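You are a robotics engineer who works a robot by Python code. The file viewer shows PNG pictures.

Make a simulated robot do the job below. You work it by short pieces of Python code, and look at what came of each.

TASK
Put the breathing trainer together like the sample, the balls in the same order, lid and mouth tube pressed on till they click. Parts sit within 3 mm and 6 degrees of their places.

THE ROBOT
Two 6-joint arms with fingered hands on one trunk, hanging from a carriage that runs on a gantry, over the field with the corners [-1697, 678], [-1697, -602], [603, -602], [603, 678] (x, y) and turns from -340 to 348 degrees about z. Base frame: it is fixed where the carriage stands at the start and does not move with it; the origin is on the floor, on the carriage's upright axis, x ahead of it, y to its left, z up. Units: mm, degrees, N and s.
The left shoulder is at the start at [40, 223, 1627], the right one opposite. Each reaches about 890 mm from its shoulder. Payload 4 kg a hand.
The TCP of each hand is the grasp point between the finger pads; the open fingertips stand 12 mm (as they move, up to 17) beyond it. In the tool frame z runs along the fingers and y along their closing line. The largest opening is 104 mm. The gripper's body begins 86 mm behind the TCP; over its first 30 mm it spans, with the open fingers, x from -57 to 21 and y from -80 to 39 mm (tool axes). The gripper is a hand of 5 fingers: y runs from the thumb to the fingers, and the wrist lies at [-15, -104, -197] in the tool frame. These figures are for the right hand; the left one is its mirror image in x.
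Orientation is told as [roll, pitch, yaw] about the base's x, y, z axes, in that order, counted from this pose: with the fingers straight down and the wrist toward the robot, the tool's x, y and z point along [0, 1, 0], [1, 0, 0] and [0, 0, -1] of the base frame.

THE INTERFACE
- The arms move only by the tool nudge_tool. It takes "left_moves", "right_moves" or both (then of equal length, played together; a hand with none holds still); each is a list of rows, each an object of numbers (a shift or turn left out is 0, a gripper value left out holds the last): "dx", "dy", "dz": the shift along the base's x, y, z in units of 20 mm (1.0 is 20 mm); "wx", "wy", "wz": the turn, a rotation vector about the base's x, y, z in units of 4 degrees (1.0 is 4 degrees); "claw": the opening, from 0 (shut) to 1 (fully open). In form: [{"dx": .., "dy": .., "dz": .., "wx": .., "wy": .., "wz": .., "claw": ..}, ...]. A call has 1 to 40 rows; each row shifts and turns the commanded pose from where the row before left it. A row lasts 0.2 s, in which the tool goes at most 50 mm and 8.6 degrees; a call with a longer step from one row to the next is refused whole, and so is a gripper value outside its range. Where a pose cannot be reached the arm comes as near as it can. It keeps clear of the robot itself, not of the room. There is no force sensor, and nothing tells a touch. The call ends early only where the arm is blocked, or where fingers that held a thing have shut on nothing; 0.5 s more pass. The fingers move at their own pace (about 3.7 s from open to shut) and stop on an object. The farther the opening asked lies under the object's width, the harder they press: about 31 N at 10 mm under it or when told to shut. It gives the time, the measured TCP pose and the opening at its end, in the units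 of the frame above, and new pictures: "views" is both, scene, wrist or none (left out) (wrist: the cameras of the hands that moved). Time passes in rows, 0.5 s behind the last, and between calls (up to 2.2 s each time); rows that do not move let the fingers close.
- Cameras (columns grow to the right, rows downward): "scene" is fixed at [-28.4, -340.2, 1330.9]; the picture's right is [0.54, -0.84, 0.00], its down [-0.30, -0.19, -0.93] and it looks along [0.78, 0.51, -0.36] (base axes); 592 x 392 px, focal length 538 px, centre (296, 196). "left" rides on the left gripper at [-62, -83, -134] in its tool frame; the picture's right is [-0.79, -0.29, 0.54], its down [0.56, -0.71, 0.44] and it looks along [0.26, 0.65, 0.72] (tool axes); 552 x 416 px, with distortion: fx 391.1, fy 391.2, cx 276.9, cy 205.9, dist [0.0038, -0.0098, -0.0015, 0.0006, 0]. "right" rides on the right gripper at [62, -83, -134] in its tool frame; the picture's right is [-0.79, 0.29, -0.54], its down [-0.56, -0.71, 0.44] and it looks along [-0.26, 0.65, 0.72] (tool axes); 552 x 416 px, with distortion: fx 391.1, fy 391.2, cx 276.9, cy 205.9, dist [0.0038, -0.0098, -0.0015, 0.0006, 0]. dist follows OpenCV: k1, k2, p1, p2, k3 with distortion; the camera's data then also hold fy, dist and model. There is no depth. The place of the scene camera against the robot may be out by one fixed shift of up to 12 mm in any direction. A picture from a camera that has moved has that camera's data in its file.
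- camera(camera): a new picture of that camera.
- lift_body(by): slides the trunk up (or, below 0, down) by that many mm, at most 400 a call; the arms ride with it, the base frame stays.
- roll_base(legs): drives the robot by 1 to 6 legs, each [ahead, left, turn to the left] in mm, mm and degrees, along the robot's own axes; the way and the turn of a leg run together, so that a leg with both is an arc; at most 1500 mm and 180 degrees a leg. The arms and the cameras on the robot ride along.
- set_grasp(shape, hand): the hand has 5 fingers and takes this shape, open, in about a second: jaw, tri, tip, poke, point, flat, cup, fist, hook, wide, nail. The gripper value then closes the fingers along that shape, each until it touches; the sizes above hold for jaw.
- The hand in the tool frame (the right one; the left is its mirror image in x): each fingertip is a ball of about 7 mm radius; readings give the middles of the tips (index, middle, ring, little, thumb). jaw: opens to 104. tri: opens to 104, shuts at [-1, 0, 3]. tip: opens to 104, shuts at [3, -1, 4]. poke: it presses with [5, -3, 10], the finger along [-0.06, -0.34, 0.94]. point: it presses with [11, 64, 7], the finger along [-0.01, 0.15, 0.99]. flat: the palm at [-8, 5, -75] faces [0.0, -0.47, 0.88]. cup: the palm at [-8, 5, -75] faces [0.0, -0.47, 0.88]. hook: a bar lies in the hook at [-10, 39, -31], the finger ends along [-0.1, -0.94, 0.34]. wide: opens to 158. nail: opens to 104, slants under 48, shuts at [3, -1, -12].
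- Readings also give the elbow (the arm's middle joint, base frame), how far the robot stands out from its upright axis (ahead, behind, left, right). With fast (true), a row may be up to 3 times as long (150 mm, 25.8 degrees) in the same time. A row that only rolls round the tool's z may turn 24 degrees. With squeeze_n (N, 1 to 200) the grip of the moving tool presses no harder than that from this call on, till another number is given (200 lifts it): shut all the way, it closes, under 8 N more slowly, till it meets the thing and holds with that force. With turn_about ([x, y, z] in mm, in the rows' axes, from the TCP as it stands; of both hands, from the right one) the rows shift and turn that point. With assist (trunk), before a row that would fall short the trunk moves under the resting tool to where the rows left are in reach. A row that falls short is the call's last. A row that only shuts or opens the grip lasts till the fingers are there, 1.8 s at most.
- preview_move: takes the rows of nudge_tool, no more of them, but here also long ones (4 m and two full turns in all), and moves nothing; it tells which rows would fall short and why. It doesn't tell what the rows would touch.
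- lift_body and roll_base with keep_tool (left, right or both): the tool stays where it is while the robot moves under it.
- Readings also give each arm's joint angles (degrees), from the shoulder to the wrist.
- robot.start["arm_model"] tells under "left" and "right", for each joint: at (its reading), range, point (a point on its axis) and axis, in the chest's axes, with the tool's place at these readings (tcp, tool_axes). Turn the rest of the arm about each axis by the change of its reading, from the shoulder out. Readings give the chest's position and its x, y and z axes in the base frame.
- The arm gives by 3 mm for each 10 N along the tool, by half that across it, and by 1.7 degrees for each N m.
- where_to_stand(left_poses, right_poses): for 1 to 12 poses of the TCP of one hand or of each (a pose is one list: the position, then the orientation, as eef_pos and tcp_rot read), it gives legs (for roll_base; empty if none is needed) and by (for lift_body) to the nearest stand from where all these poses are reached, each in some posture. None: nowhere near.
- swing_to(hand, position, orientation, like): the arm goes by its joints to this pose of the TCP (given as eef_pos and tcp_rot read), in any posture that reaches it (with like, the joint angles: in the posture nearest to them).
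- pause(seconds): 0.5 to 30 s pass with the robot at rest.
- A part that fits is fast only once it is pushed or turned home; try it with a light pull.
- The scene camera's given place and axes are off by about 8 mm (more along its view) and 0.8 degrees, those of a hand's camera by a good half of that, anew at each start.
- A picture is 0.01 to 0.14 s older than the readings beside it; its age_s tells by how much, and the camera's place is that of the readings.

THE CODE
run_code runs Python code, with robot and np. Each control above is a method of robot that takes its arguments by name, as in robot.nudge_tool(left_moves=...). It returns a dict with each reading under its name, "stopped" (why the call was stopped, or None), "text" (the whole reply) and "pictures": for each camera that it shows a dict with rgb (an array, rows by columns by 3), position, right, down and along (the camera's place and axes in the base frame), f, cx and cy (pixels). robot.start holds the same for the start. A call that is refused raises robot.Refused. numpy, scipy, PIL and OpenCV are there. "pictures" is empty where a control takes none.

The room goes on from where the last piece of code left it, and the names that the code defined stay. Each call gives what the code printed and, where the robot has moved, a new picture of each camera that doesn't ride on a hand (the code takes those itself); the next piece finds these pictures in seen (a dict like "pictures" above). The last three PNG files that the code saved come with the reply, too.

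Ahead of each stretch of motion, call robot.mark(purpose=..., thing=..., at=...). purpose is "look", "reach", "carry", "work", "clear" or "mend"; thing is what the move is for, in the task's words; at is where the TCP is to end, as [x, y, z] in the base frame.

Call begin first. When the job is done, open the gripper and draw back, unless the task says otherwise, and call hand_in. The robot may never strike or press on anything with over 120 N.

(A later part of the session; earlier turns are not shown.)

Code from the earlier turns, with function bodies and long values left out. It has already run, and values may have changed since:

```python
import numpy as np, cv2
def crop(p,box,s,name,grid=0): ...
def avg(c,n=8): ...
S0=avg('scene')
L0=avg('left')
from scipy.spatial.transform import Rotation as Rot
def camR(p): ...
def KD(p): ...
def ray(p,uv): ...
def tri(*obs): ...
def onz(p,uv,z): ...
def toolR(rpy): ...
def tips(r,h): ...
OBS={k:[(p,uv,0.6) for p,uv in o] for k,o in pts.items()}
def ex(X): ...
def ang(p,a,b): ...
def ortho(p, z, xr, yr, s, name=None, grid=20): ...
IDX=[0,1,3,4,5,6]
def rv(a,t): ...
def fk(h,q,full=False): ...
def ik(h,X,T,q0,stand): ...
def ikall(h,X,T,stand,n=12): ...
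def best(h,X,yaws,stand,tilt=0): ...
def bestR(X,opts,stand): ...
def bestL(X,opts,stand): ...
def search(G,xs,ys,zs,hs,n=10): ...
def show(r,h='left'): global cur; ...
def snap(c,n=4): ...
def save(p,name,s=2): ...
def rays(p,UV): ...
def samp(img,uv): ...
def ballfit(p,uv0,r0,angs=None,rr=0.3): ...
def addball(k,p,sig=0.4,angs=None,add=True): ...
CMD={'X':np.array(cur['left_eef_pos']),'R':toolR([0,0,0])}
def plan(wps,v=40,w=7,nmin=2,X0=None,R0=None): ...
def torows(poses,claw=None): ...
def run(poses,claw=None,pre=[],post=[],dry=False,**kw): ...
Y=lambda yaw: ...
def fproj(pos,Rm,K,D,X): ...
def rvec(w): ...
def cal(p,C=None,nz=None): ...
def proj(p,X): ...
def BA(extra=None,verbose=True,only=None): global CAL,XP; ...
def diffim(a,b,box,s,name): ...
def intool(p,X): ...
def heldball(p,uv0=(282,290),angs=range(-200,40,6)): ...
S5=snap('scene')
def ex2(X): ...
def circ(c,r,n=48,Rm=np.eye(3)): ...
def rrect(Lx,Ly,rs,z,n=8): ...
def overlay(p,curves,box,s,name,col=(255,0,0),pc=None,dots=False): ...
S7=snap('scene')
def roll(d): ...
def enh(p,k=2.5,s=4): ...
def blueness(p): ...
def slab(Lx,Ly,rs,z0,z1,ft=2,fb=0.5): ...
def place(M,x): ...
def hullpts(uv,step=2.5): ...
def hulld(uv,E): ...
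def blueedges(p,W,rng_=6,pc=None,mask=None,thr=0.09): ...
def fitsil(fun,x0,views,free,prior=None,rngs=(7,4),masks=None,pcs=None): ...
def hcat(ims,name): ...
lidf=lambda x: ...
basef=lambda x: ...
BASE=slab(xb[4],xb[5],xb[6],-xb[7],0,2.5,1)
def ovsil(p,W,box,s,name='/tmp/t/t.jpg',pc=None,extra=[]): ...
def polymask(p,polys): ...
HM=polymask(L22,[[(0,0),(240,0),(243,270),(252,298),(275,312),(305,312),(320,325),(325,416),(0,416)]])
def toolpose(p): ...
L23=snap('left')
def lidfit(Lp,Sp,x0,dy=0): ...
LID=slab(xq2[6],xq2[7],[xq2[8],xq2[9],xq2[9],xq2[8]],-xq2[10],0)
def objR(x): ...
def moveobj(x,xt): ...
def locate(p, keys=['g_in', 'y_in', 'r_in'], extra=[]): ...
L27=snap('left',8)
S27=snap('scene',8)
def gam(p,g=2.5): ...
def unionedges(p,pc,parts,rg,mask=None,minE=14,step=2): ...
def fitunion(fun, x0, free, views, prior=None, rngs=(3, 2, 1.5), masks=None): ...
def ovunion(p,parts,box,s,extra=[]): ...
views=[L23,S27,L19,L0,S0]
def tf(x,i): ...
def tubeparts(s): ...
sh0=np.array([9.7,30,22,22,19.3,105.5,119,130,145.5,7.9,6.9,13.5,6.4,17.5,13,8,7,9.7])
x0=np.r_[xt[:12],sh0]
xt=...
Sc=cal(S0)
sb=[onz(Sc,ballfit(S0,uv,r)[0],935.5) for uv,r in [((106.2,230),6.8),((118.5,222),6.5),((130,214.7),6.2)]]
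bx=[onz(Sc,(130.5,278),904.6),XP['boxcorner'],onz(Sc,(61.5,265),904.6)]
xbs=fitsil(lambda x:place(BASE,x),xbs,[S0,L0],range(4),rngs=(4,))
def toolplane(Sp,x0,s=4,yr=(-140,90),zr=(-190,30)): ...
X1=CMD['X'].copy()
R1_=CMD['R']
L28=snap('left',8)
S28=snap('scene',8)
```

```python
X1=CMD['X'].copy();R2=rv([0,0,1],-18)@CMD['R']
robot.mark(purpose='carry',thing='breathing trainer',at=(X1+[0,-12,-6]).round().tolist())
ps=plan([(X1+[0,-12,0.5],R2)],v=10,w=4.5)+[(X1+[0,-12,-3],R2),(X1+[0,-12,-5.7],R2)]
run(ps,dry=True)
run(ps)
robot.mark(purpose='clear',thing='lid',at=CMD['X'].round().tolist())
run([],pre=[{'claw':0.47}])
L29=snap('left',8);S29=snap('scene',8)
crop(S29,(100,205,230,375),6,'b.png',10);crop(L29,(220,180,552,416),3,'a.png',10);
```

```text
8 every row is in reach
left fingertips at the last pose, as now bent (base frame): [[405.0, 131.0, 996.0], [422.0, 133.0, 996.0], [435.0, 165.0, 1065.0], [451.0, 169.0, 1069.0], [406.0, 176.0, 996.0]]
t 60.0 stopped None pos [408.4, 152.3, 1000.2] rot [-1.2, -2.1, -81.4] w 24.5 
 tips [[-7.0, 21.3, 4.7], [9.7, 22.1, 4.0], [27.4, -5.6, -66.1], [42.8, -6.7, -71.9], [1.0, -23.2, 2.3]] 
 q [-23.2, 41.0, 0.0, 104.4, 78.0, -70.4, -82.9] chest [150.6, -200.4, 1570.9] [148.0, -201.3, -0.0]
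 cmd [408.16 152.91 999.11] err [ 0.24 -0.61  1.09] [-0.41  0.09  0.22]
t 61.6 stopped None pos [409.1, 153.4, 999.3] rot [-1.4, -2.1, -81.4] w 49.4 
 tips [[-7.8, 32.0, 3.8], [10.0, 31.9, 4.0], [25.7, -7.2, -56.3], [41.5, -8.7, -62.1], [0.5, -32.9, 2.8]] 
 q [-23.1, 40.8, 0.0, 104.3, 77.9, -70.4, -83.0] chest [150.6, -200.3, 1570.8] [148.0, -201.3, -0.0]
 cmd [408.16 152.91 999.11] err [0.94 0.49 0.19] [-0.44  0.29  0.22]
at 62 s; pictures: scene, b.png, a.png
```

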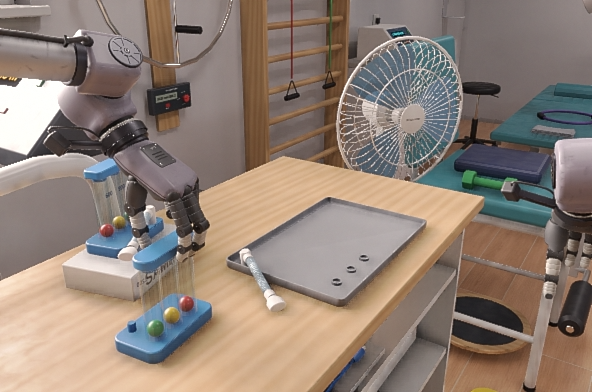

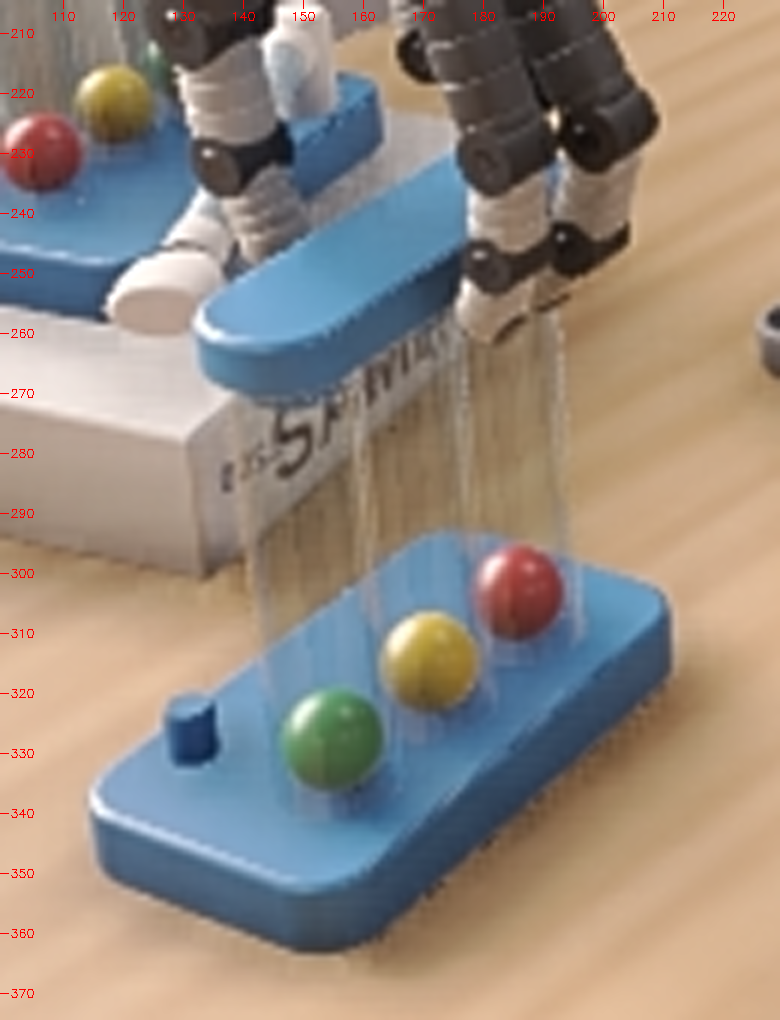

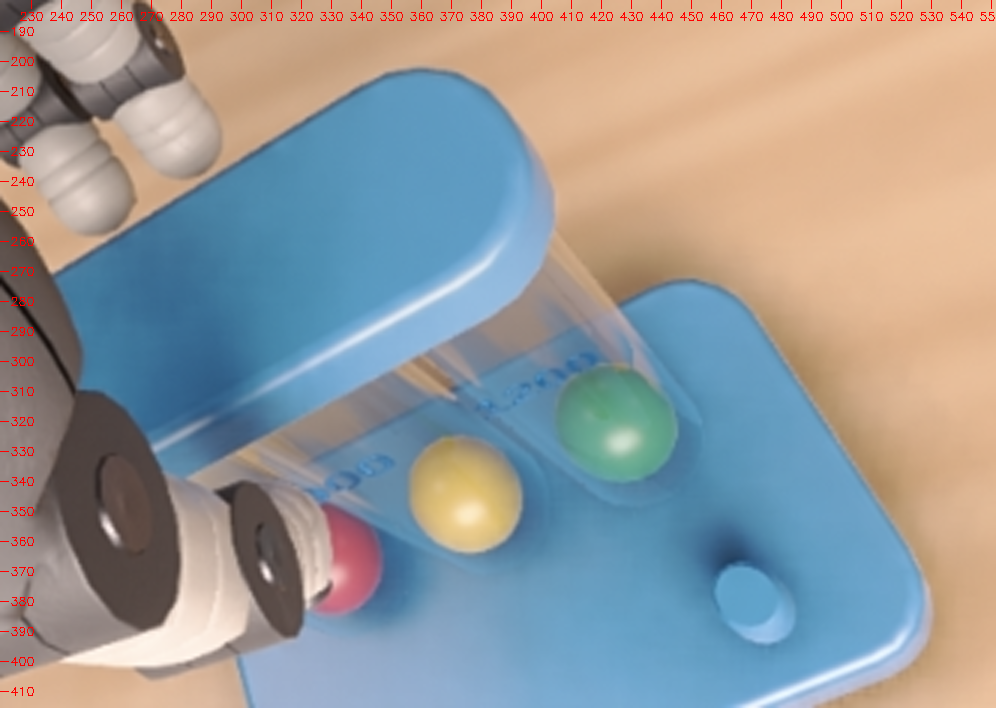

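```python
Sc=cal(S29)
for k,uvs,r,uvl,rl in [('g2',(155,327.7),8.4,(424.8,320.3),19.7),('y2',(171.2,314.8),8,(374.5,344),18.8)]:
    OBS[k]=[(S29,ballfit(S29,uvs,r,rr=.2)[0],.4),(L29,ballfit(L29,uvl,rl,rr=.15)[0],.5)]
OBS['port2']=[(S29,(131,322.3),.5),(L29,(468,377.7),.6)]
def ex3(X): return ex2(X)+[(X['g2'][2]-891.2)/.4,(X['y2'][2]-891.3)/.4,(X['port2'][2]-X['porttop'][2])/.2]
BA(ex3,only=['porttop','port2','g2','y2'])
Sc=cal(S29)
XP['r2']=onz(Sc,ballfit(S29,(186,303.2),7.6,rr=.2)[0],891.4);print(XP['r2'],np.degrees(np.arctan2(*(XP['r2']-XP['g2'])[[1,0]])))
BM=polymask(L29,[[(0,0),(410,0),(410,260),(430,280),(460,340),(340,400),(300,400),(0,416)]])
xb2=fitsil(lambda x:place(BASE,x),[407,166,880.1,7],[S29,L29],[0,1,3],rngs=(6,3),masks=[None,BM])
xq=fitsil(lambda x:place(LID,x),[408,153,1003.5,7],[L29],[0,1,3],rngs=(6,3),masks=[HM])
Pt=XP['port2']
pe=[circ(Pt,5.7),circ(Pt-[0,0,10.5],6)]
hcat([overlay(S29,pe,(118,310,146,340),20,'/tmp/t/t.jpg',dots=True),overlay(L29,pe,(445,355,500,410),11,'/tmp/t/t.jpg',dots=True)],'a.png')
rim=lambda x,z:np.c_[np.full(60,x),np.linspace(0,200,60),np.full(60,z)]
for z in (876,878,880): print(z,[onz(Sc,uv,z)[:2] for uv in [(280,276.8),(320,292)]],[onz(cal(L23),uv,z)[:2] for uv in [(434.5,200),(440.5,290),(447.5,390)]])
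hcat([overlay(S29,[rim(596,878)],(225,245,345,310),7,'/tmp/t/t.jpg',dots=True),overlay(L23,[rim(596,878)],(400,250,490,410),5,'/tmp/t/t.jpg',dots=True)],'b.png')
```

```text
cost 27.95078832809602
scene [ 4.41  4.   -9.6  -0.82 -0.47 -0.21] [2.24 2.46 1.08 0.17 0.14 0.08]
left [-0.88 -0.94 -4.33 -0.09 -0.37  0.  ] [0.55 0.7  0.99 0.13 0.09 0.11]
right [5.79 1.25 4.04 0.1  0.31 0.11] [1.63 1.43 1.58 0.26 0.31 0.27]
porttop [354.78 182.74 891.69] [0.56 0.54 0.74] [(0.5, -0.1), (0.1, -0.4), (0.5, 0.9), (-0.1, -0.1), (-0.3, -0.0), (0.0, -0.0)]
g2 [374.36 150.84 891.05] [0.57 0.66 0.37] [(-0.1, -0.2), (-0.0, -0.1)]
y2 [407.92 154.35 891.28] [0.58 0.66 0.36] [(0.2, -0.1), (0.1, 0.0)]
port2 [364.11 186.68 891.71] [0.59 0.7  0.74] [(0.2, 0.1), (0.1, 0.1)]
[(0.4, 0.7), (0.4, 0.7), (-0.1, 0.6), (0.8, 0.6), (0.1, -0.2), (-0.2, 0.0), (-0.6, 0.4), (-0.4, 0.2), (0.3, 0.3), (-0.2, -0.5), (-0.3, 1.4), (0.3, 2.0), (-2.1, 0.1), (-1.5, 0.7), (-0.4, -0.0), (0.4, -1.0), (1.4, -0.1), (-0.6, -1.9)]
nz [[ 0.81 -1.04  0.39 -0.06 -0.06 -0.01]
 [ 0.21 -0.43  0.26 -0.03 -0.01 -0.  ]
 [-0.09  0.14 -0.06  0.    0.    0.  ]
 [-0.31  0.04 -0.07  0.    0.02 -0.  ]]
[440.91 157.42 891.4 ] 5.649271438382425
fit [405.58 165.   880.1    6.73] [(93, 0.35), (63, 0.22)]
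fit [ 407.81  153.52 1003.5     6.96] [(130, 0.11)]
876 [array([601.23, 101.28]), array([597.43,  21.73])] [array([595.75,  53.03]), array([595.85, 125.93]), array([595.72, 190.87])]
878 [array([598.43,  99.29]), array([594.65,  20.1 ])] [array([595.32,  54.14]), array([595.42, 126.54]), array([595.29, 191.02])]
880 [array([595.63,  97.31]), array([591.86,  18.47])] [array([594.89,  55.25]), array([594.99, 127.14]), array([594.86, 191.18])]
at 62 s; pictures: a.png, b.png
```

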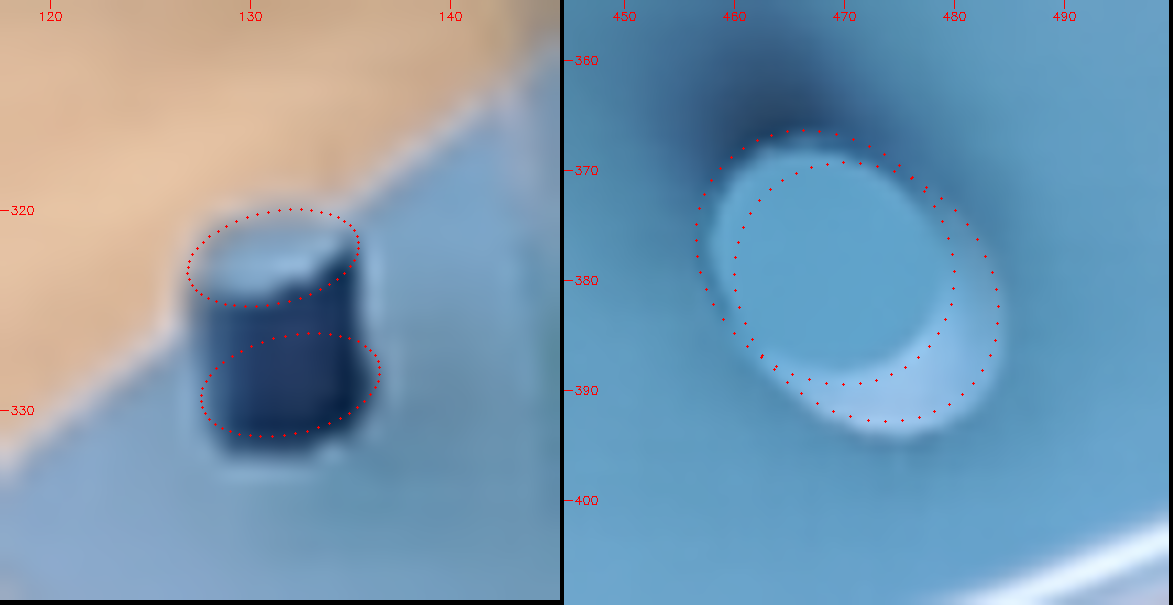

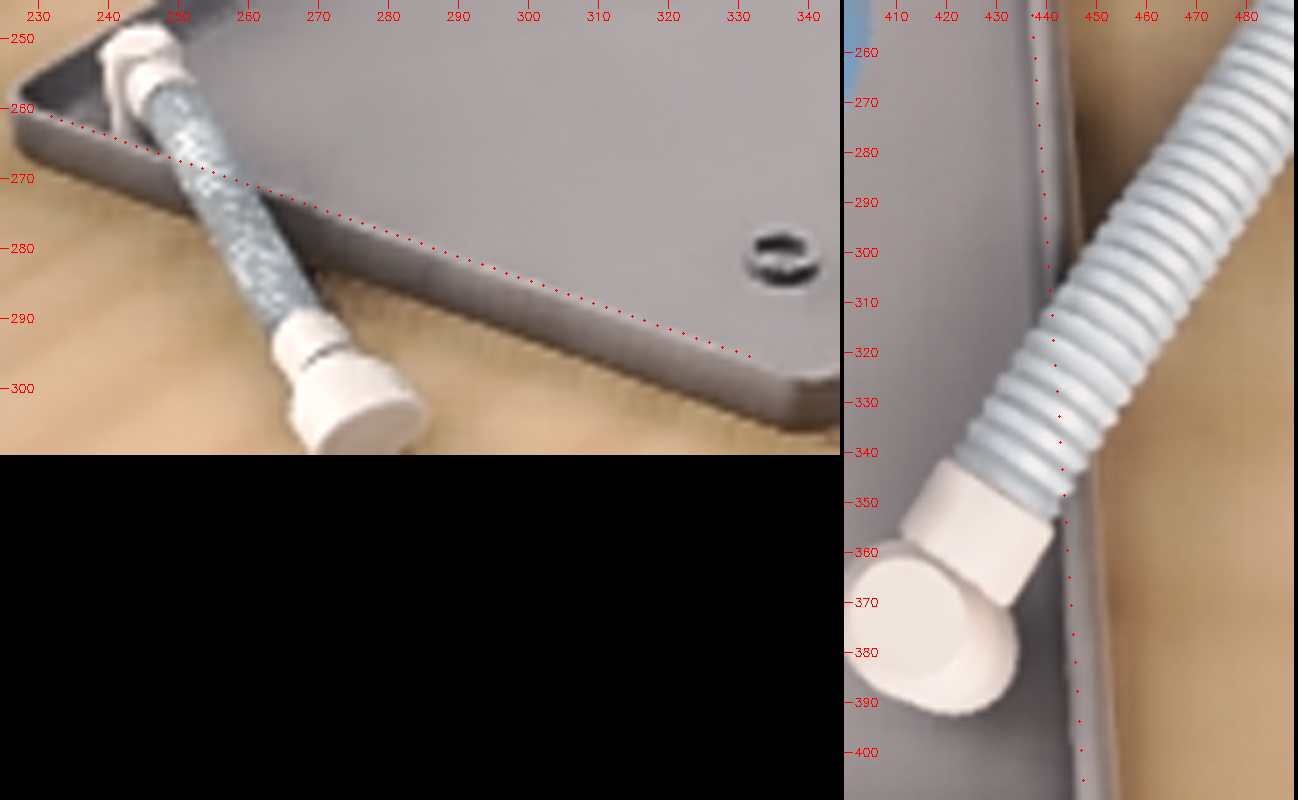

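```python
def handspheres(g):
    d=g/2+7-16;o=[]
    def chain(P_,n=6):
        for a,b in zip(P_[:-1],P_[1:]):
            for t in np.linspace(0,1,n):o.append(np.array(a)*(1-t)+np.array(b)*t)
    chain([(0,-17-d,3,8),(0,-27-.67*d,-18,9),(0,-36-.33*d,-51,11),(0,-28,-70,14),(0,-27,-90,14),(0,-38,-112,18),(12,-62,-142,36),(15,-104,-197,45)])
    chain([(-7.5,15.5+d,4.3,7),(-9,26+.95*d,-10,7.5),(-11,33+.8*d,-35,8),(-13,32,-80,9)])
    chain([(9.7,15.5+d,4,7),(9.7,30+.95*d,-6,7.5),(9.7,44+.7*d,-31,8),(9.7,32,-78,9)])
    chain([(28,-6,-46,8),(28,16,-34,8),(30,25,-75,9)]);chain([(43,-6,-50,8),(45,14,-42,8),(48,20,-80,10),(42,-35,-115,15)])
    o.append(np.array([-66,-92,-145,22.]))
    return np.array(o)
sh=xt[12:];hs=lambda s:np.interp(s,[0,19,33,47.7,76.3,105],[21.7,21.7,21.2,18.8,9.6,7.5])
def grasp_local(s,lean,pitch=0,dz=0):
    Rl=rv([0,1,0],pitch)@rv([1,0,0],-lean)@Y(90)
    return np.array([s,0,hs(s)])-Rl@np.array([0.7,-0.5,3.6+dz]),Rl
xT=np.array([364.1,186.7,880.3,24.4,0,0]);xP=xt[:6].copy()
U2=rv([0,0,1],6.8);TC2=[np.array([407.8,153.6,0])+U2@[k*34.3,0,0] for k in(-1,0,1)]
def handat(x,gl): return x[:3]+objR(x)@gl[0],objR(x)@gl[1]
def clr(X,Rm,g,H=None):
    H=handspheres(g) if H is None else H;W=H[:,:3]@Rm.T+X;r=H[:,3]
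    rimd=(np.hypot(np.maximum(np.abs(W[:,0]-595.7)-1,0),np.maximum(W[:,2]-877,0))-r).min()
    tub=min((np.hypot(np.maximum(np.linalg.norm(W[:,:2]-c[:2],axis=1)-14.5,0),np.maximum(W[:,2]-990,0))-r).min() for c in TC2)
    l=(W-TC2[1]-[0,0,997])@U2;lid=(np.linalg.norm(np.maximum(np.abs(l)-[52.8,17.6,6.6],0),axis=1)-r).min()
    l=(W-[507,352,883])@rv([0,0,1],15.2);box=(np.linalg.norm(np.maximum(np.abs(l)-[97,65,22],0),axis=1)-r).min()
    return np.array([rimd,tub,lid,box])
for s in (25,28,31,34,38,42):
    for lean in (18,22,26,30):
        gl=grasp_local(s,lean,2)
        print(s,lean,'rim %.1f %.1f'%(clr(*handat(xP,gl),25)[0],clr(*handat(xP,gl),11)[0]),'place',clr(*handat(xT,gl),11)[1:],clr(*handat(xT,gl),22)[1:])
```

```text
25 18 rim 8.4 3.7 place [ 6.95 13.55 50.44] [ 4.9  13.21 49.7 ]
25 22 rim 7.8 3.1 place [10.4  17.66 49.78] [ 6.98 16.92 49.15]
25 26 rim 7.3 2.5 place [12.46 21.48 49.2 ] [ 9.15 20.23 48.75]
25 30 rim 6.8 1.9 place [14.58 24.95 48.64] [ 9.97 23.24 48.41]
28 18 rim 6.9 2.3 place [ 7.25 14.39 47.54] [ 5.12 14.05 46.75]
28 22 rim 6.2 1.6 place [10.58 18.49 46.85] [ 7.19 17.68 46.19]
28 26 rim 5.7 1.0 place [12.64 22.29 46.27] [ 9.35 20.98 45.77]
28 30 rim 5.1 0.4 place [14.75 25.69 45.68] [10.11 23.98 45.44]
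31 18 rim 5.3 1.0 place [ 7.82 15.24 44.66] [ 5.65 14.86 43.79]
31 22 rim 4.7 0.3 place [11.03 19.32 43.93] [ 7.69 18.46 43.23]
31 26 rim 4.1 -0.4 place [13.06 23.11 43.34] [ 9.82 21.75 42.78]
31 30 rim 3.5 -1.1 place [15.15 26.45 42.72] [10.51 24.73 42.46]
34 18 rim 3.7 -0.4 place [ 8.64 16.15 41.76] [ 6.47 15.73 40.82]
34 22 rim 3.0 -1.1 place [11.72 20.22 40.99] [ 8.46 19.32 40.25]
34 26 rim 2.5 -1.9 place [13.72 23.96 40.37] [10.55 22.6  39.78]
34 30 rim 2.0 -2.6 place [15.77 27.29 39.74] [11.18 25.57 39.47]
38 18 rim 1.5 -2.1 place [10.11 17.49 37.8 ] [ 7.98 17.1  36.8 ]
38 22 rim 0.8 -2.9 place [13.02 21.6  36.99] [ 9.89 20.67 36.21]
38 26 rim 0.3 -3.8 place [14.95 25.31 36.35] [11.84 23.95 35.73]
38 30 rim -0.1 -4.6 place [16.88 28.64 35.7 ] [12.45 26.91 35.43]
42 18 rim -0.7 -3.4 place [11.94 17.77 33.86] [ 9.9  17.77 32.79]
42 22 rim -1.3 -4.2 place [14.69 22.97 33.01] [11.71 22.03 32.17]
42 26 rim -1.7 -5.0 place [16.54 26.67 32.34] [13.53 25.3  31.68]
42 30 rim -2.1 -5.8 place [18.36 29.99 31.65] [14.12 28.26 31.39]
at 62 s; pictures: none, as the robot has not moved
```

```python
for s in (8,11,14,17,20,23):
    for lean in (18,24,30):
        gl=grasp_local(s,lean,0)
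        print(s,lean,'rim %.1f %.1f'%(clr(*handat(xP,gl),27)[0],clr(*handat(xP,gl),13)[0]),'place',clr(*handat(xT,gl),13)[1:3],clr(*handat(xT,gl),21)[1:3])
stand=np.array([150.6,-200.4,1571.3,-0.18])
gl=grasp_local(14,24,0);Xp,Rp=handat(xP,gl);Xq,Rq=handat(xT,gl)
q=np.array(cur['left_joint angles'])
def trace(ps,q,pr=True):
    for X,Rm in ps:
        q2,e,m=ik('left',X,Rm,q,stand);_,_,pj,_=fk('left',q2,True)
        if pr:print(X.round(),q2[IDX].round(),'e %.1f m %.0f step %.0f'%(e,m,np.abs(q2-q).max()),'elbow',(pj[2]+stand[:3]).round(),'wrist',(pj[4]+stand[:3]).round(),clr(X,Rm,25).round())
        q=q2
    return q
ps=plan([(CMD['X']+[10,0,22],CMD['R']),(Xp+[0,0,45],Rp),(Xp,Rp)],v=35);q=trace(ps,q)
print()
Rm_=rv([0,0,1],-73)@Rq
ps=plan([(Xp+[0,0,30],Rp),((520,205,965),Rm_),(Xq+[5,10,50],Rq),(Xq,Rq)],v=30,X0=Xp,R0=Rp);q=trace(ps,q)
```

```text
8 18 rim 7.6 5.8 place [1.05 8.06] [0.03 8.06]
8 24 rim 9.6 7.2 place [ 4.89 14.43] [ 2.86 13.93]
8 30 rim 11.5 8.6 place [ 7.63 20.03] [ 4.72 19.03]
11 18 rim 8.0 5.7 place [2.88 8.93] [1.93 8.86]
11 24 rim 9.9 7.1 place [ 6.61 15.18] [ 4.7  14.68]
11 30 rim 11.7 8.4 place [ 9.21 20.71] [ 6.51 19.7 ]
14 18 rim 8.5 5.6 place [4.9  9.79] [4.02 9.6 ]
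14 24 rim 10.3 7.0 place [ 8.52 15.93] [ 6.73 15.38]
14 30 rim 12.0 8.2 place [10.97 21.4 ] [ 8.49 20.36]
17 18 rim 9.2 5.7 place [ 7.07 10.6 ] [ 6.25 10.35]
17 24 rim 10.8 7.1 place [10.59 16.7 ] [ 8.91 16.06]
17 30 rim 11.6 6.6 place [12.9 22.1] [10.62 20.98]
20 18 rim 9.9 6.0 place [ 7.05 11.38] [ 5.72 11.14]
20 24 rim 10.8 5.9 place [11.23 17.48] [ 8.81 16.78]
20 30 rim 10.0 5.1 place [14.27 22.83] [10.85 21.64]
23 18 rim 10.2 5.3 place [ 6.68 12.21] [ 5.31 11.96]
23 24 rim 9.2 4.4 place [10.89 18.3 ] [ 8.45 17.56]
23 30 rim 8.4 3.5 place [13.95 23.6 ] [10.5  22.36]
[ 413.  153. 1014.] [-24.  43. 107.  79. -69. -81.] e 0.0 m 37 step 3 elbow [ 116.  258. 1330.] wrist [ 414.  266. 1208.] [208.  13.  -1. 133.]
[ 426.  153. 1021.] [-23.  43. 108.  77. -69. -76.] e 0.0 m 36 step 4 elbow [ 120.  258. 1328.] wrist [ 423.  263. 1216.] [202.  21.   6. 137.]
[ 449.  154. 1018.] [-20.  40. 107.  71. -70. -70.] e 0.0 m 37 step 7 elbow [ 130.  242. 1312.] wrist [ 437.  256. 1217.] [182.  17.   3. 135.]
[ 477.  157. 1012.] [-15.  35. 104.  64. -71. -64.] e 0.0 m 40 step 7 elbow [ 147.  221. 1292.] wrist [ 458.  250. 1215.] [158.  19.   4. 134.]
[ 507.  160. 1004.] [-10.  31.  99.  57. -73. -60.] e 0.0 m 42 step 7 elbow [ 170.  198. 1274.] wrist [ 482.  243. 1211.] [132.  38.  30. 132.]
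[538. 163. 993.] [ -4.  26.  94.  50. -73. -57.] e 0.0 m 42 step 7 elbow [ 198.  174. 1261.] wrist [ 508.  236. 1203.] [109.  64.  57. 130.]
[566. 166. 980.] [  1.  22.  87.  43. -72. -54.] e 0.0 m 43 step 7 elbow [ 225.  153. 1253.] wrist [ 531.  228. 1193.] [ 89.  88.  81. 127.]
[588. 169. 966.] [  5.  19.  80.  37. -69. -50.] e 0.0 m 42 step 7 elbow [ 250.  134. 1250.] wrist [ 551.  219. 1181.] [ 73. 107. 101. 123.]
[602. 170. 950.] [  8.  16.  74.  31. -65. -46.] e 0.0 m 39 step 6 elbow [ 268.  118. 1248.] wrist [ 563.  209. 1167.] [ 58. 113.  98. 120.]
[606. 171. 931.] [ 10.  14.  69.  26. -61. -42.] e 0.0 m 37 step 5 elbow [ 278.  106. 1248.] wrist [ 567.  200. 1150.] [ 42. 103.  87. 116.]
[606. 171. 905.] [ 12.  13.  61.  26. -56. -45.] e 0.0 m 36 step 8 elbow [ 291.  100. 1250.] wrist [ 567.  200. 1124.] [ 20.  83.  67. 112.]
[606. 171. 891.] [ 14.  13.  56.  27. -53. -47.] e 0.0 m 36 step 5 elbow [ 300.   98. 1253.] wrist [ 567.  200. 1110.] [ 10.  72.  57. 111.]

[606. 171. 905.] [ 12.  13.  61.  26. -56. -45.] e 0.0 m 36 step 5 elbow [ 291.  100. 1250.] wrist [ 567.  200. 1124.] [ 20.  82.  66. 112.]
[606. 171. 922.] [ 11.  14.  66.  25. -59. -41.] e 0.0 m 37 step 5 elbow [ 282.  103. 1248.] wrist [ 567.  200. 1141.] [ 34.  97.  80. 115.]
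[604. 172. 931.] [ 10.  14.  69.  23. -60. -33.] e 0.0 m 37 step 9 elbow [ 276.  104. 1247.] wrist [ 565.  198. 1150.] [ 41. 109.  92. 117.]
[600. 174. 938.] [  8.  14.  71.  21. -61. -24.] e 0.0 m 37 step 8 elbow [ 269.  105. 1245.] wrist [ 562.  197. 1158.] [ 47. 115. 102. 117.]
[595. 178. 944.] [  7.  14.  74.  19. -63. -16.] e 0.0 m 37 step 8 elbow [ 262.  107. 1244.] wrist [ 557.  197. 1164.] [ 52. 109. 105. 116.]
[587. 182. 950.] [  6.  15.  76.  17. -64.  -8.] e 0.0 m 38 step 8 elbow [ 253.  110. 1243.] wrist [ 550.  199. 1170.] [ 56. 103.  98. 110.]
[579. 187. 954.] [  4.  15.  78.  15. -65.  -0.] e 0.0 m 38 step 8 elbow [ 245.  113. 1242.] wrist [ 543.  200. 1175.] [ 60.  95.  91. 105.]
[569. 191. 958.] [  3.  16.  80.  14. -66.   7.] e 0.0 m 39 step 8 elbow [ 235.  117. 1242.] wrist [ 535.  203. 1179.] [ 64.  87.  82. 100.]
[559. 196. 961.] [  1.  17.  82.  13. -68.  15.] e 0.0 m 40 step 8 elbow [ 226.  121. 1242.] wrist [ 527.  205. 1182.] [68. 79. 73. 93.]
[549. 200. 963.] [ -1.  17.  84.  12. -69.  23.] e 0.0 m 40 step 8 elbow [ 217.  125. 1242.] wrist [ 519.  206. 1185.] [73. 71. 64. 86.]
[538. 203. 964.] [ -2.  18.  85.  11. -71.  30.] e 0.0 m 41 step 7 elbow [ 208.  128. 1243.] wrist [ 510.  207. 1186.] [78. 62. 55. 79.]
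[527. 205. 965.] [ -4.  18.  87.  10. -72.  37.] e 0.0 m 41 step 7 elbow [ 200.  131. 1243.] wrist [ 503.  208. 1187.] [84. 55. 46. 73.]
[517. 205. 965.] [ -5.  19.  88.   9. -74.  45.] e 0.0 m 41 step 7 elbow [ 191.  132. 1244.] wrist [ 495.  207. 1188.] [90. 47. 38. 69.]
[506. 205. 965.] [ -7.  19.  90.   8. -75.  52.] e 0.0 m 40 step 8 elbow [ 179.  133. 1244.] wrist [ 483.  204. 1188.] [98. 37. 28. 64.]
[492. 205. 965.] [-10.  19.  92.   7. -75.  60.] e 0.0 m 40 step 8 elbow [ 165.  134. 1245.] wrist [ 470.  201. 1187.] [108.  27.  17.  60.]
[477. 205. 964.] [-12.  19.  94.   7. -76.  68.] e 0.0 m 39 step 8 elbow [ 150.  136. 1247.] wrist [ 455.  199. 1187.] [121.  16.   5.  56.]
[461. 205. 964.] [-15.  19.  96.   6. -77.  75.] e 0.0 m 38 step 8 elbow [ 135.  137. 1250.] wrist [ 440.  197. 1187.] [135.   8.   1.  53.]
[445. 205. 963.] [-18.  20.  98.   6. -78.  83.] e 0.0 m 37 step 8 elbow [ 121.  138. 1253.] wrist [ 425.  194. 1186.] [151.   5.   2.  49.]
[429. 205. 962.] [-20.  20. 100.   6. -79.  90.] e 0.0 m 36 step 7 elbow [ 107.  140. 1257.] wrist [ 411.  192. 1185.] [166.   8.   3.  48.]
[414. 205. 961.] [-22.  20. 101.   6. -80.  98.] e 0.0 m 35 step 7 elbow [  95.  140. 1261.] wrist [ 398.  190. 1184.] [181.   9.   4.  53.]
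[402. 205. 960.] [-24.  20. 102.   6. -80. 105.] e 0.0 m 35 step 7 elbow [  85.  140. 1264.] wrist [ 388.  188. 1183.] [194.   9.   6.  56.]
[391. 205. 958.] [-26.  20. 103.   6. -81. 112.] e 0.0 m 34 step 7 elbow [  78.  140. 1267.] wrist [ 379.  187. 1181.] [205.  11.   7.  61.]
[384. 205. 956.] [-26.  20. 103.   6. -82. 118.] e 0.0 m 33 step 7 elbow [  73.  139. 1268.] wrist [ 374.  186. 1179.] [212.  13.   9.  66.]
[380. 203. 947.] [-26.  19. 102.   6. -81. 121.] e 0.0 m 34 step 2 elbow [  73.  133. 1266.] wrist [ 371.  184. 1169.] [212.  14.   9.  66.]
[377. 197. 919.] [-25.  16.  96.   3. -77. 120.] e 0.0 m 38 step 6 elbow [  80.  117. 1258.] wrist [ 369.  178. 1142.] [206.   9.   8.  61.]
[377. 195. 905.] [-24.  15.  93.   2. -75. 119.] e 0.0 m 38 step 3 elbow [  85.  110. 1254.] wrist [ 368.  175. 1128.] [204.   6.  15.  60.]
at 62 s; pictures: none, as the robot has not moved
```

```python
def grasp_local(s,lean,pitch=0,dz=0,yaw=0):
    Rl=rv([0,1,0],pitch)@rv([1,0,0],-lean)@Y(90+yaw)
    return np.array([s,0,hs(s)])-Rl@np.array([0.7,-0.7,3.6+dz]),Rl
gl=grasp_local(18.5,23,0,0,-3);Xp,Rp=handat(xP,gl);print(clr(*handat(xT,gl),13),clr(*handat(xT,gl),22),clr(Xp,Rp,28),clr(Xp,Rp,13))
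robot.mark(purpose='reach',thing='mouth tube',at=Xp.round().tolist())
from scipy.spatial.transform import Slerp
mix=lambda A,B,t:Slerp([0,1],Rot.from_matrix([A,B]))(t).as_matrix()
Xa=Xp-Rp[:,2]*36
ps=plan([(CMD['X']+[6,0,22],CMD['R']),((490,158,1026),mix(CMD['R'],Rp,.4)),(Xa,Rp)],v=35)
trace(ps,np.array(cur['left_joint angles']));run(ps,dry=True)
run(ps,{2:0.28})
L30=snap('left',8);S30=snap('scene',8)
TUBE=tubeparts(sh);tw=lambda x:[place(W,x) for W in TUBE]
hcat([ovunion(L30,tw(xP),(220,130,552,416),3),ovunion(S30,tw(xP),(215,195,300,320),6)],'a.png')
```

```text
[202.9   10.5   15.87  55.08] [201.69   8.52  15.3   54.38] [ 10.81  68.3   53.06 111.95] [  6.34  68.3   53.06 115.54]
[ 411.  153. 1015.] [-25.  44. 107.  79. -69. -80.] e 0.0 m 37 step 3 elbow [ 114.  260. 1333.] wrist [ 412.  266. 1209.] [211.  14.   0. 134.]
[ 422.  153. 1023.] [-24.  44. 109.  77. -68. -75.] e 0.0 m 35 step 5 elbow [ 117.  261. 1333.] wrist [ 419.  262. 1219.] [206.  23.   8. 139.]
[ 448.  155. 1025.] [-21.  41. 108.  71. -69. -68.] e 0.0 m 36 step 8 elbow [ 127.  249. 1318.] wrist [ 435.  256. 1225.] [188.  25.  10. 140.]
[ 477.  157. 1026.] [-16.  37. 107.  65. -71. -61.] e 0.0 m 37 step 7 elbow [ 144.  230. 1299.] wrist [ 458.  249. 1230.] [168.  31.  15. 144.]
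[ 503.  158. 1024.] [-12.  33. 104.  58. -73. -55.] e 0.0 m 40 step 7 elbow [ 162.  210. 1282.] wrist [ 478.  240. 1232.] [152.  44.  32. 148.]
[ 529.  159. 1013.] [ -7.  28. 100.  50. -74. -52.] e 0.0 m 41 step 8 elbow [ 183.  183. 1266.] wrist [ 498.  231. 1223.] [131.  59.  51. 144.]
[554. 160. 993.] [ -2.  23.  93.  43. -73. -50.] e 0.0 m 42 step 8 elbow [ 210.  155. 1253.] wrist [ 520.  220. 1206.] [103.  77.  71. 137.]
[580. 160. 965.] [  3.  18.  83.  35. -69. -48.] e 0.1 m 41 step 10 elbow [ 240.  129. 1246.] wrist [ 543.  210. 1181.] [ 73.  97.  92. 128.]
[600. 160. 939.] [  8.  15.  73.  30. -64. -47.] e 0.0 m 38 step 10 elbow [ 269.  110. 1246.] wrist [ 562.  201. 1157.] [ 48. 104.  88. 125.]
[610. 161. 925.] [ 11.  13.  67.  28. -61. -46.] e 0.0 m 36 step 6 elbow [ 286.  102. 1249.] wrist [ 572.  196. 1143.] [ 39. 100.  83. 125.]
10 every row is in reach
left fingertips at the last pose, as now bent (base frame): [[631.0, 137.0, 913.0], [641.0, 152.0, 914.0], [630.0, 176.0, 983.0], [639.0, 189.0, 989.0], [584.0, 179.0, 931.0]]
t 64.2 stopped None pos [610.5, 159.8, 926.2] rot [2.1, 14.8, -34.7] w 27.5 
 tips [[-7.8, 20.6, 4.0], [10.0, 21.4, 4.4], [25.9, -7.7, -54.7], [41.5, -8.7, -62.1], [0.5, -22.9, 3.0]] 
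 q [11.5, 13.0, 0.0, 66.5, 27.8, -60.9, -46.3] chest [150.6, -200.3, 1570.8] [148.0, -201.3, -0.0]
 cmd [610.31 160.51 925.36] err [ 0.19 -0.71  0.84] [-0.23  0.01 -0.04]
at 64 s; pictures: scene, a.png
```

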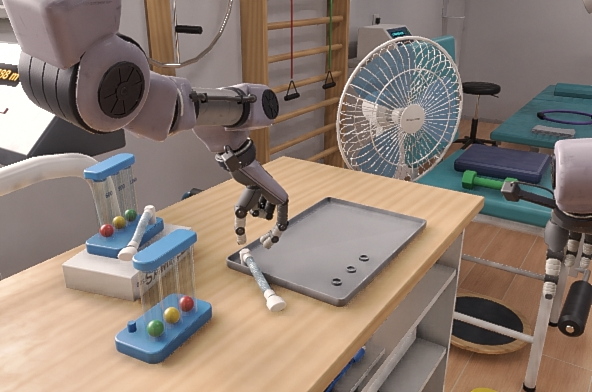

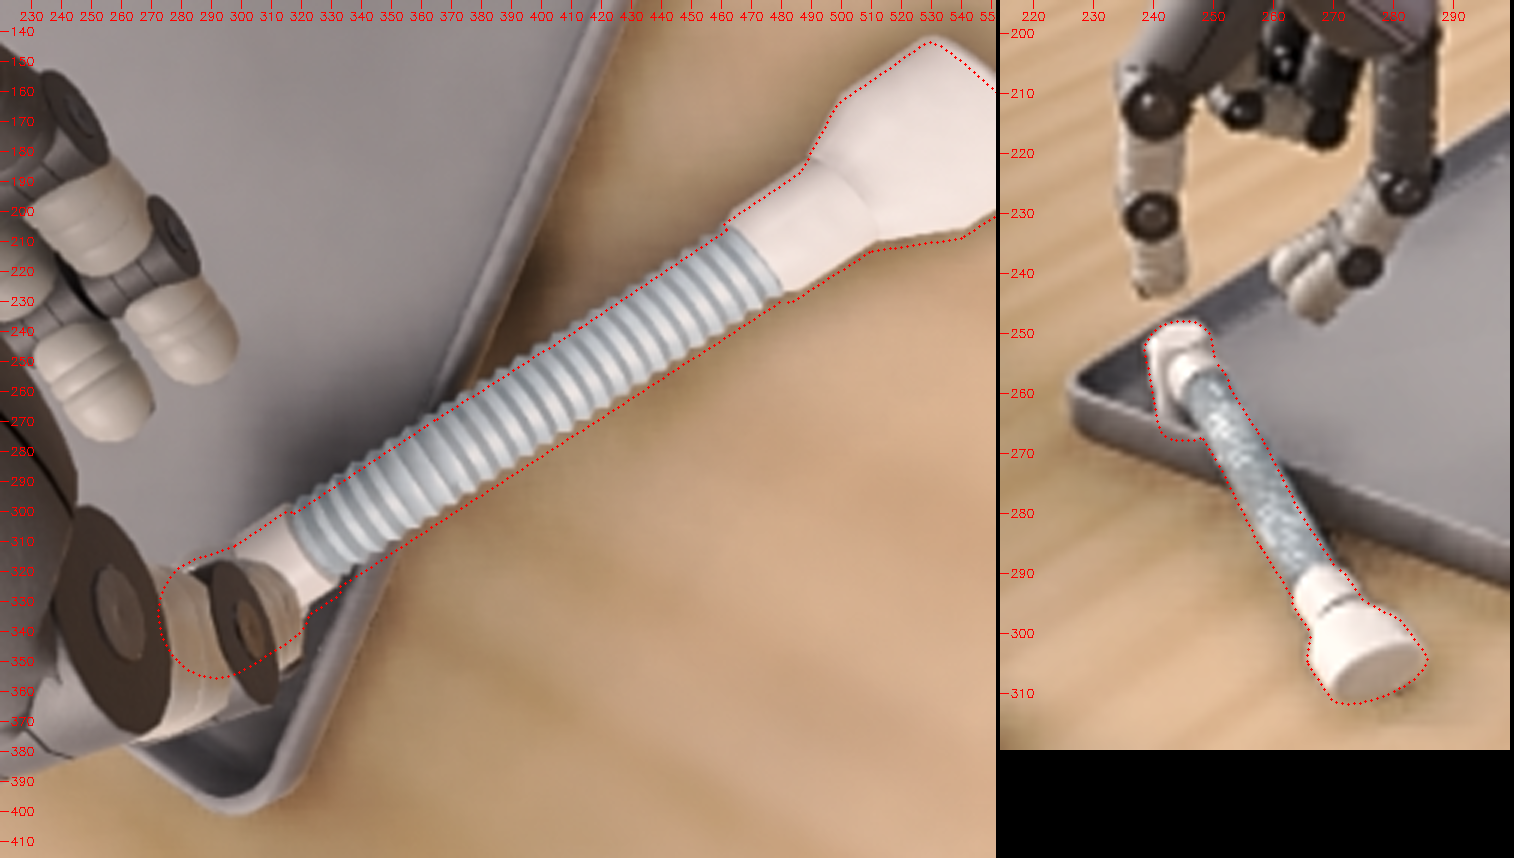

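```python
run(plan([(Xp,Rp)],v=13))
L31=snap('left',8);S31=snap('scene',8)
r=run([],pre=[{'claw':0.0}],squeeze_n=28)
L32=snap('left',8);S32=snap('scene',8)
hcat([ovunion(p,tw(xP),(220,90,552,380),2) for p in (L31,L32)],'a.png')
hcat([ovunion(p,tw(xP),(215,215,300,320),8) for p in (S31,S32)],'b.png')
```

```text
t 65.7 stopped None pos [602.0, 166.5, 891.8] rot [2.1, 14.6, -34.2] w 27.5 
 tips [[-7.8, 20.6, 4.0], [10.0, 21.4, 4.4], [25.9, -7.7, -54.7], [41.5, -8.7, -62.1], [0.5, -22.9, 3.0]] 
 q [13.6, 12.8, 0.0, 56.9, 29.7, -54.3, -50.4] chest [150.6, -200.3, 1570.8] [148.0, -201.3, -0.0]
 cmd [603.5  166.97 890.6 ] err [-1.5  -0.47  1.2 ] [-0.35 -0.16  0.46]
t 67.2 stopped None pos [601.8, 166.4, 891.9] rot [2.1, 14.6, -34.3] w 8.3 
 tips [[-7.0, 11.8, 4.1], [10.1, 11.9, 4.6], [25.8, -7.2, -60.5], [41.7, -9.2, -66.0], [0.1, -11.7, 2.0]] 
 q [13.6, 12.8, 0.0, 56.9, 29.7, -54.3, -50.4] chest [150.6, -200.3, 1570.8] [148.0, -201.3, -0.0]
 cmd [603.5  166.97 890.6 ] err [-1.7  -0.57  1.3 ] [-0.35 -0.16  0.36]
at 67 s; pictures: scene, a.png, b.png
```

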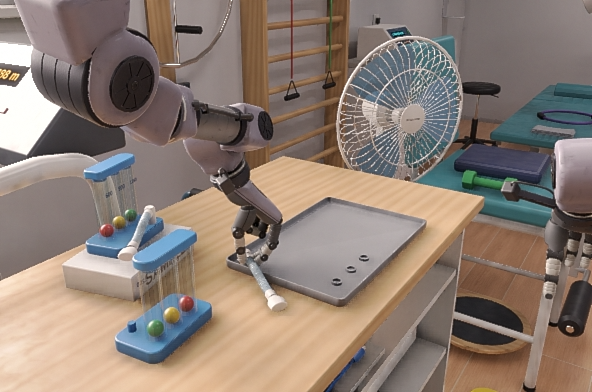

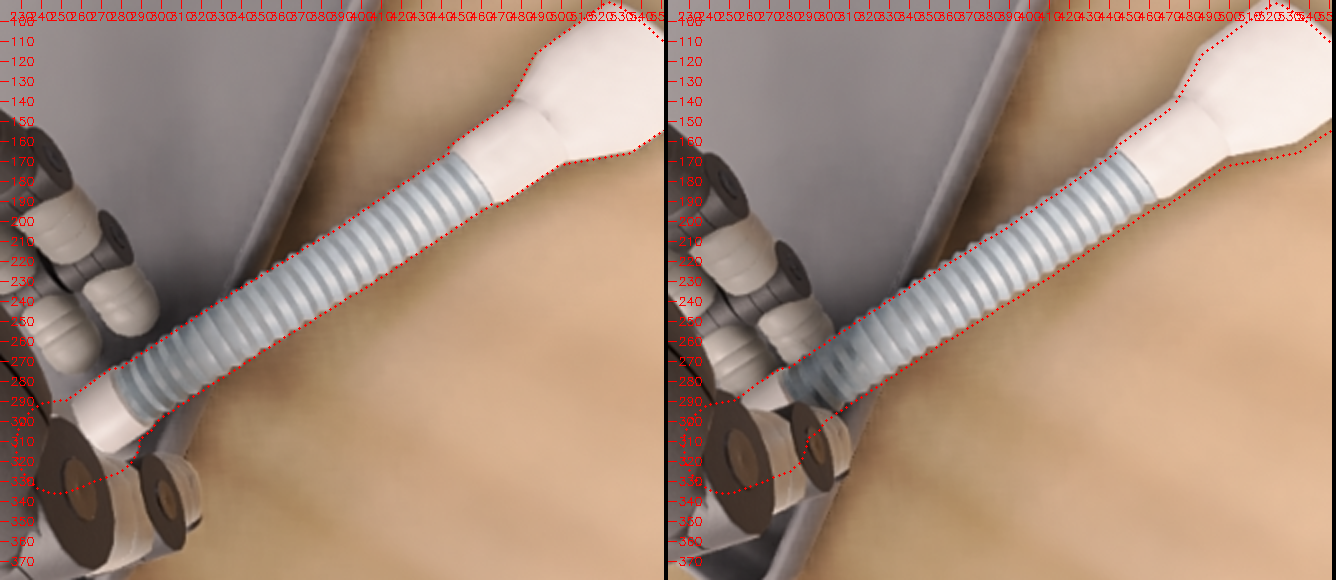

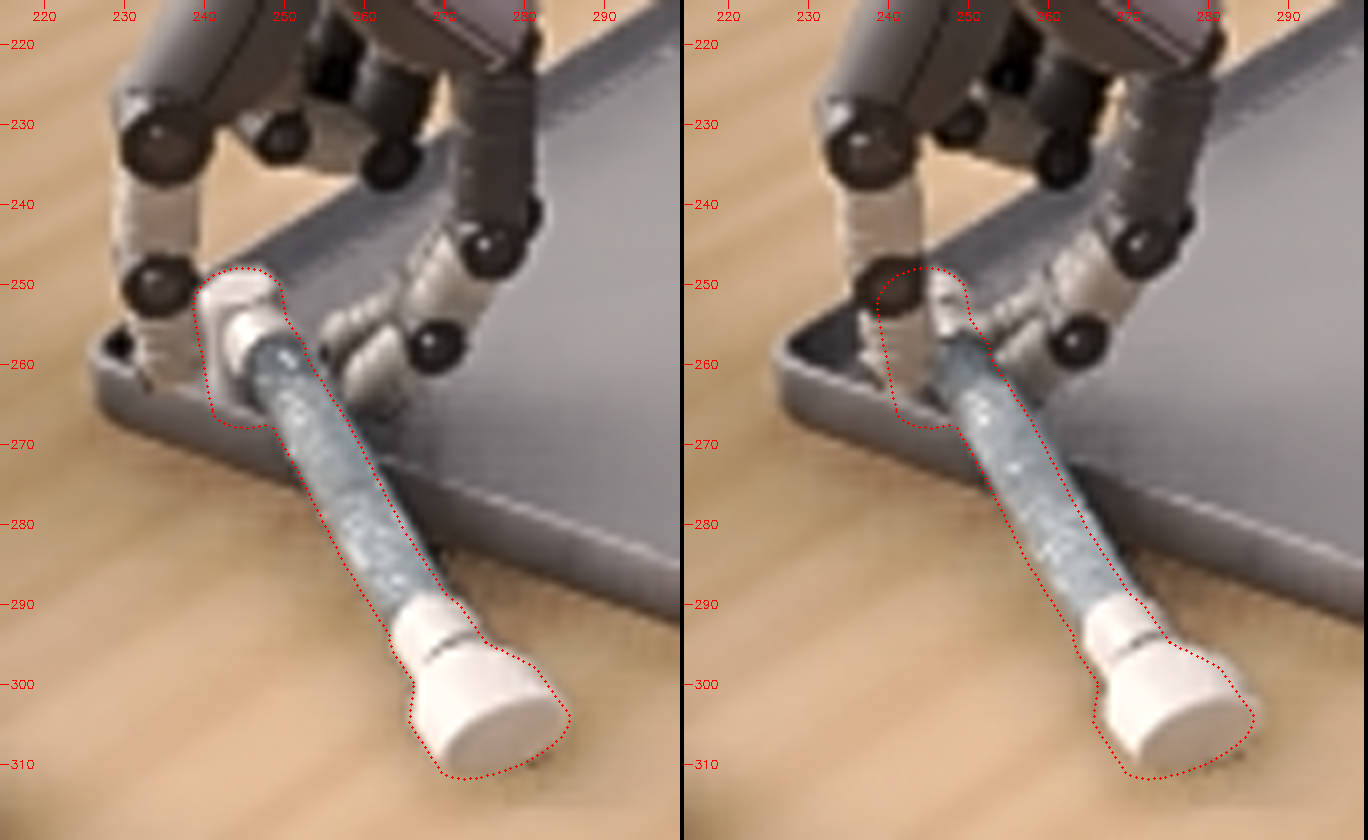

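```python
HM2=polymask(L32,[[(0,0),(300,0),(310,268),(316,300),(318,416),(0,416)]])
SM2=polymask(S32,[[(200,200),(300,200),(300,268),(200,268)]])
x32=fitunion(lambda x,i:tw(x),xP,range(6),[L32,S32],prior=lambda z:(z-xP)/[1,1,1,2,2,2],masks=[HM2,SM2])
Xh,Rh=toolpose(L32);GL=(objR(x32).T@(Xh-x32[:3]),objR(x32).T@Rh);print(GL[0],gl[0])
TS=np.array([[s,0,hs(s),8] for s in range(0,120,6)]+[[s,y,7.5,7] for s in(130,140) for y in(-7,0,7)]+[[0,0,z,10] for z in(8,20)])
SAMP=np.c_[place(TS[:,:3],xt[6:12]),TS[:,3]]
def clr2(X,Rm,g,carry=True,H=None):
    H=handspheres(g) if H is None else H;out=[]
    Ht=np.c_[(TS[:,:3]-GL[0])@GL[1],TS[:,3]]
    for A in ([H,Ht] if carry else [H]):
        W=A[:,:3]@Rm.T+X;d=(np.linalg.norm(W[:,None]-SAMP[None,:,:3],axis=2)-A[:,3:4]-SAMP[None,:,3]).min()
        l=(W-[514,386,985])@rv([0,0,1],15.2);d2=(np.linalg.norm(np.maximum(np.abs(l)-[53,18,63],0),axis=1)-A[:,3]).min()
        out+=list(clr(X,Rm,g,A))+[min(d,d2)]
    return np.array(out).round().astype(int)
xH=xT+[0,0,18,0,0,0];Xq,Rq=handat(xH,GL);print(Xq)
Rz=lambda a:rv([0,0,1],a)
ps=plan([(CMD['X']+[0,0,28],CMD['R']),((575,195,955),Rz(-70)@Rq),((500,215,965),Rz(-8)@Rq),((400,215,962),Rq),(Xq+[0,4,14],Rq),(Xq,Rq)],v=30,w=8)
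for X,Rm in ps: print(X.round(),clr2(X,Rm,11))
run(ps,dry=True)
```

```text
fit [ 614.48  183.49  866.61 -121.26    5.45    2.65] [(216, 0.21), (67, 0.39)]
[19.99  0.53 26.31] [19.24  2.02 24.75]
[382.09 195.44 924.61]
[604. 167. 905.] [ 16  79  63 118 145  10 106 144 115 163]
[603. 167. 921.] [ 31  92  76 121 151  22 110 135 115 160]
[603. 168. 928.] [ 38 104  88 123 152  26 124 139 112 155]
[601. 170. 934.] [ 44 115  98 122 149  30 130 139 109 150]
[599. 172. 939.] [ 49 114 108 116 142  34 133 139 105 145]
[597. 176. 943.] [ 52 112 108 111 135  38 133 138 101 139]
[593. 179. 946.] [ 55 110 105 106 128  41 129 133  97 133]
[590. 183. 949.] [ 57 108 103 101 119  44 124 126  93 127]
[586. 187. 951.] [ 59 105 100  96 109  48 118 120  89 121]
[581. 191. 953.] [ 61 103  98  93 101  52 113 114  86 115]
[577. 194. 954.] [ 63 100  95  90  94  55 107 108  83 110]
[572. 197. 956.] [ 65  97  92  85  89  57 101 101  82 106]
[566. 200. 958.] [ 68  94  88  80  84  59  95  94  80 101]
[559. 203. 960.] [72 89 81 76 81 60 88 87 78 95]
[551. 207. 961.] [76 84 71 72 76 60 81 79 76 88]
[541. 210. 963.] [82 74 61 68 67 61 72 70 73 81]
[530. 212. 964.] [90 64 51 65 60 61 63 61 72 74]
[518. 214. 965.] [99 54 41 63 53 61 53 51 70 68]
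[503. 215. 965.] [110  45  33  61  44  61  42  42  66  63]
[482. 215. 965.] [127  36  25  58  35  62  30  35  56  56]
[448. 215. 964.] [156  19  13  54  36  68  27  36  46  50]
[415. 215. 963.] [186  23  17  56  44  88  30  40  37  33]
[391. 211. 957.] [205  19  16  63  60 103  28  43  29  24]
[382. 199. 936.] [208  11   4  63  68 101  17  55  21  30]
[382. 195. 925.] [206   8   2  60  67  97  14  65  21  37]
25 every row is in reach
left fingertips at the last pose, as now bent (base frame): [[386.0, 208.0, 917.0], [370.0, 202.0, 917.0], [353.0, 199.0, 983.0], [338.0, 193.0, 989.0], [387.0, 185.0, 927.0]]
at 67 s; pictures: scene
```

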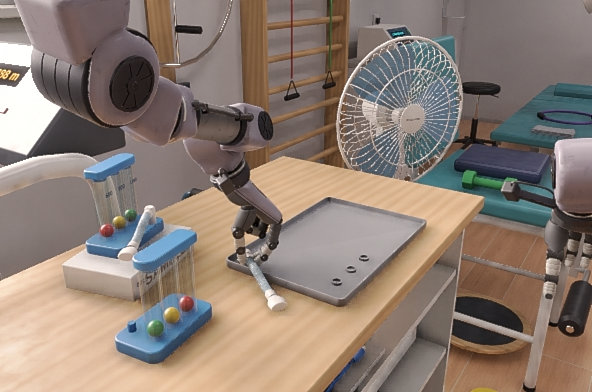

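```python
robot.mark(purpose='carry',thing='mouth tube',at=handat(xT,GL)[0].round().tolist())
ps=plan([(CMD['X']+[0,0,28],CMD['R']),((575,195,955),Rz(-70)@Rq),((500,215,965),Rz(-8)@Rq),((400,215,962),Rq),(Xq+[0,7,14],Rq),(Xq+[-.4,3,1],Rq)],v=28,w=8)
run(ps)
L33=snap('left',8);S33=snap('scene',8)
def objfromhand(p,GL):
    Xh,Rh=toolpose(p);Ro=Rh@GL[1].T;e=Rot.from_matrix(Ro).as_euler('xyz',degrees=True);return np.r_[Xh-Ro@GL[0],e[2],e[0],e[1]]
x33=objfromhand(L33,GL);print(x33)
pe=[circ(XP['port2'],5),circ(XP['port2']-[0,0,11.7],6)]
hcat([ovunion(L33,tw(x33),(180,60,552,416),3,pe)],'a.png')
hcat([ovunion(S33,tw(x33),(95,240,215,370),8,pe)],'b.png')
```

```text
t 73.6 stopped None pos [383.3, 197.4, 924.7] rot [-0.8, 19.8, 110.9] w 8.3 
 tips [[-6.4, 12.6, 4.3], [10.1, 11.9, 4.6], [27.2, -4.8, -66.3], [42.6, -7.9, -70.7], [0.1, -11.7, 2.0]] 
 q [-23.3, 13.4, 0.0, 95.7, -3.6, -78.6, 116.7] chest [150.7, -200.3, 1570.8] [148.0, -201.3, -0.0]
 cmd [381.69 198.44 925.61] err [ 1.61 -1.04 -0.91] [0.   0.22 0.26]
[365.25 188.58 898.46  24.66   0.09   0.19]
at 74 s; pictures: scene, a.png, b.png
```

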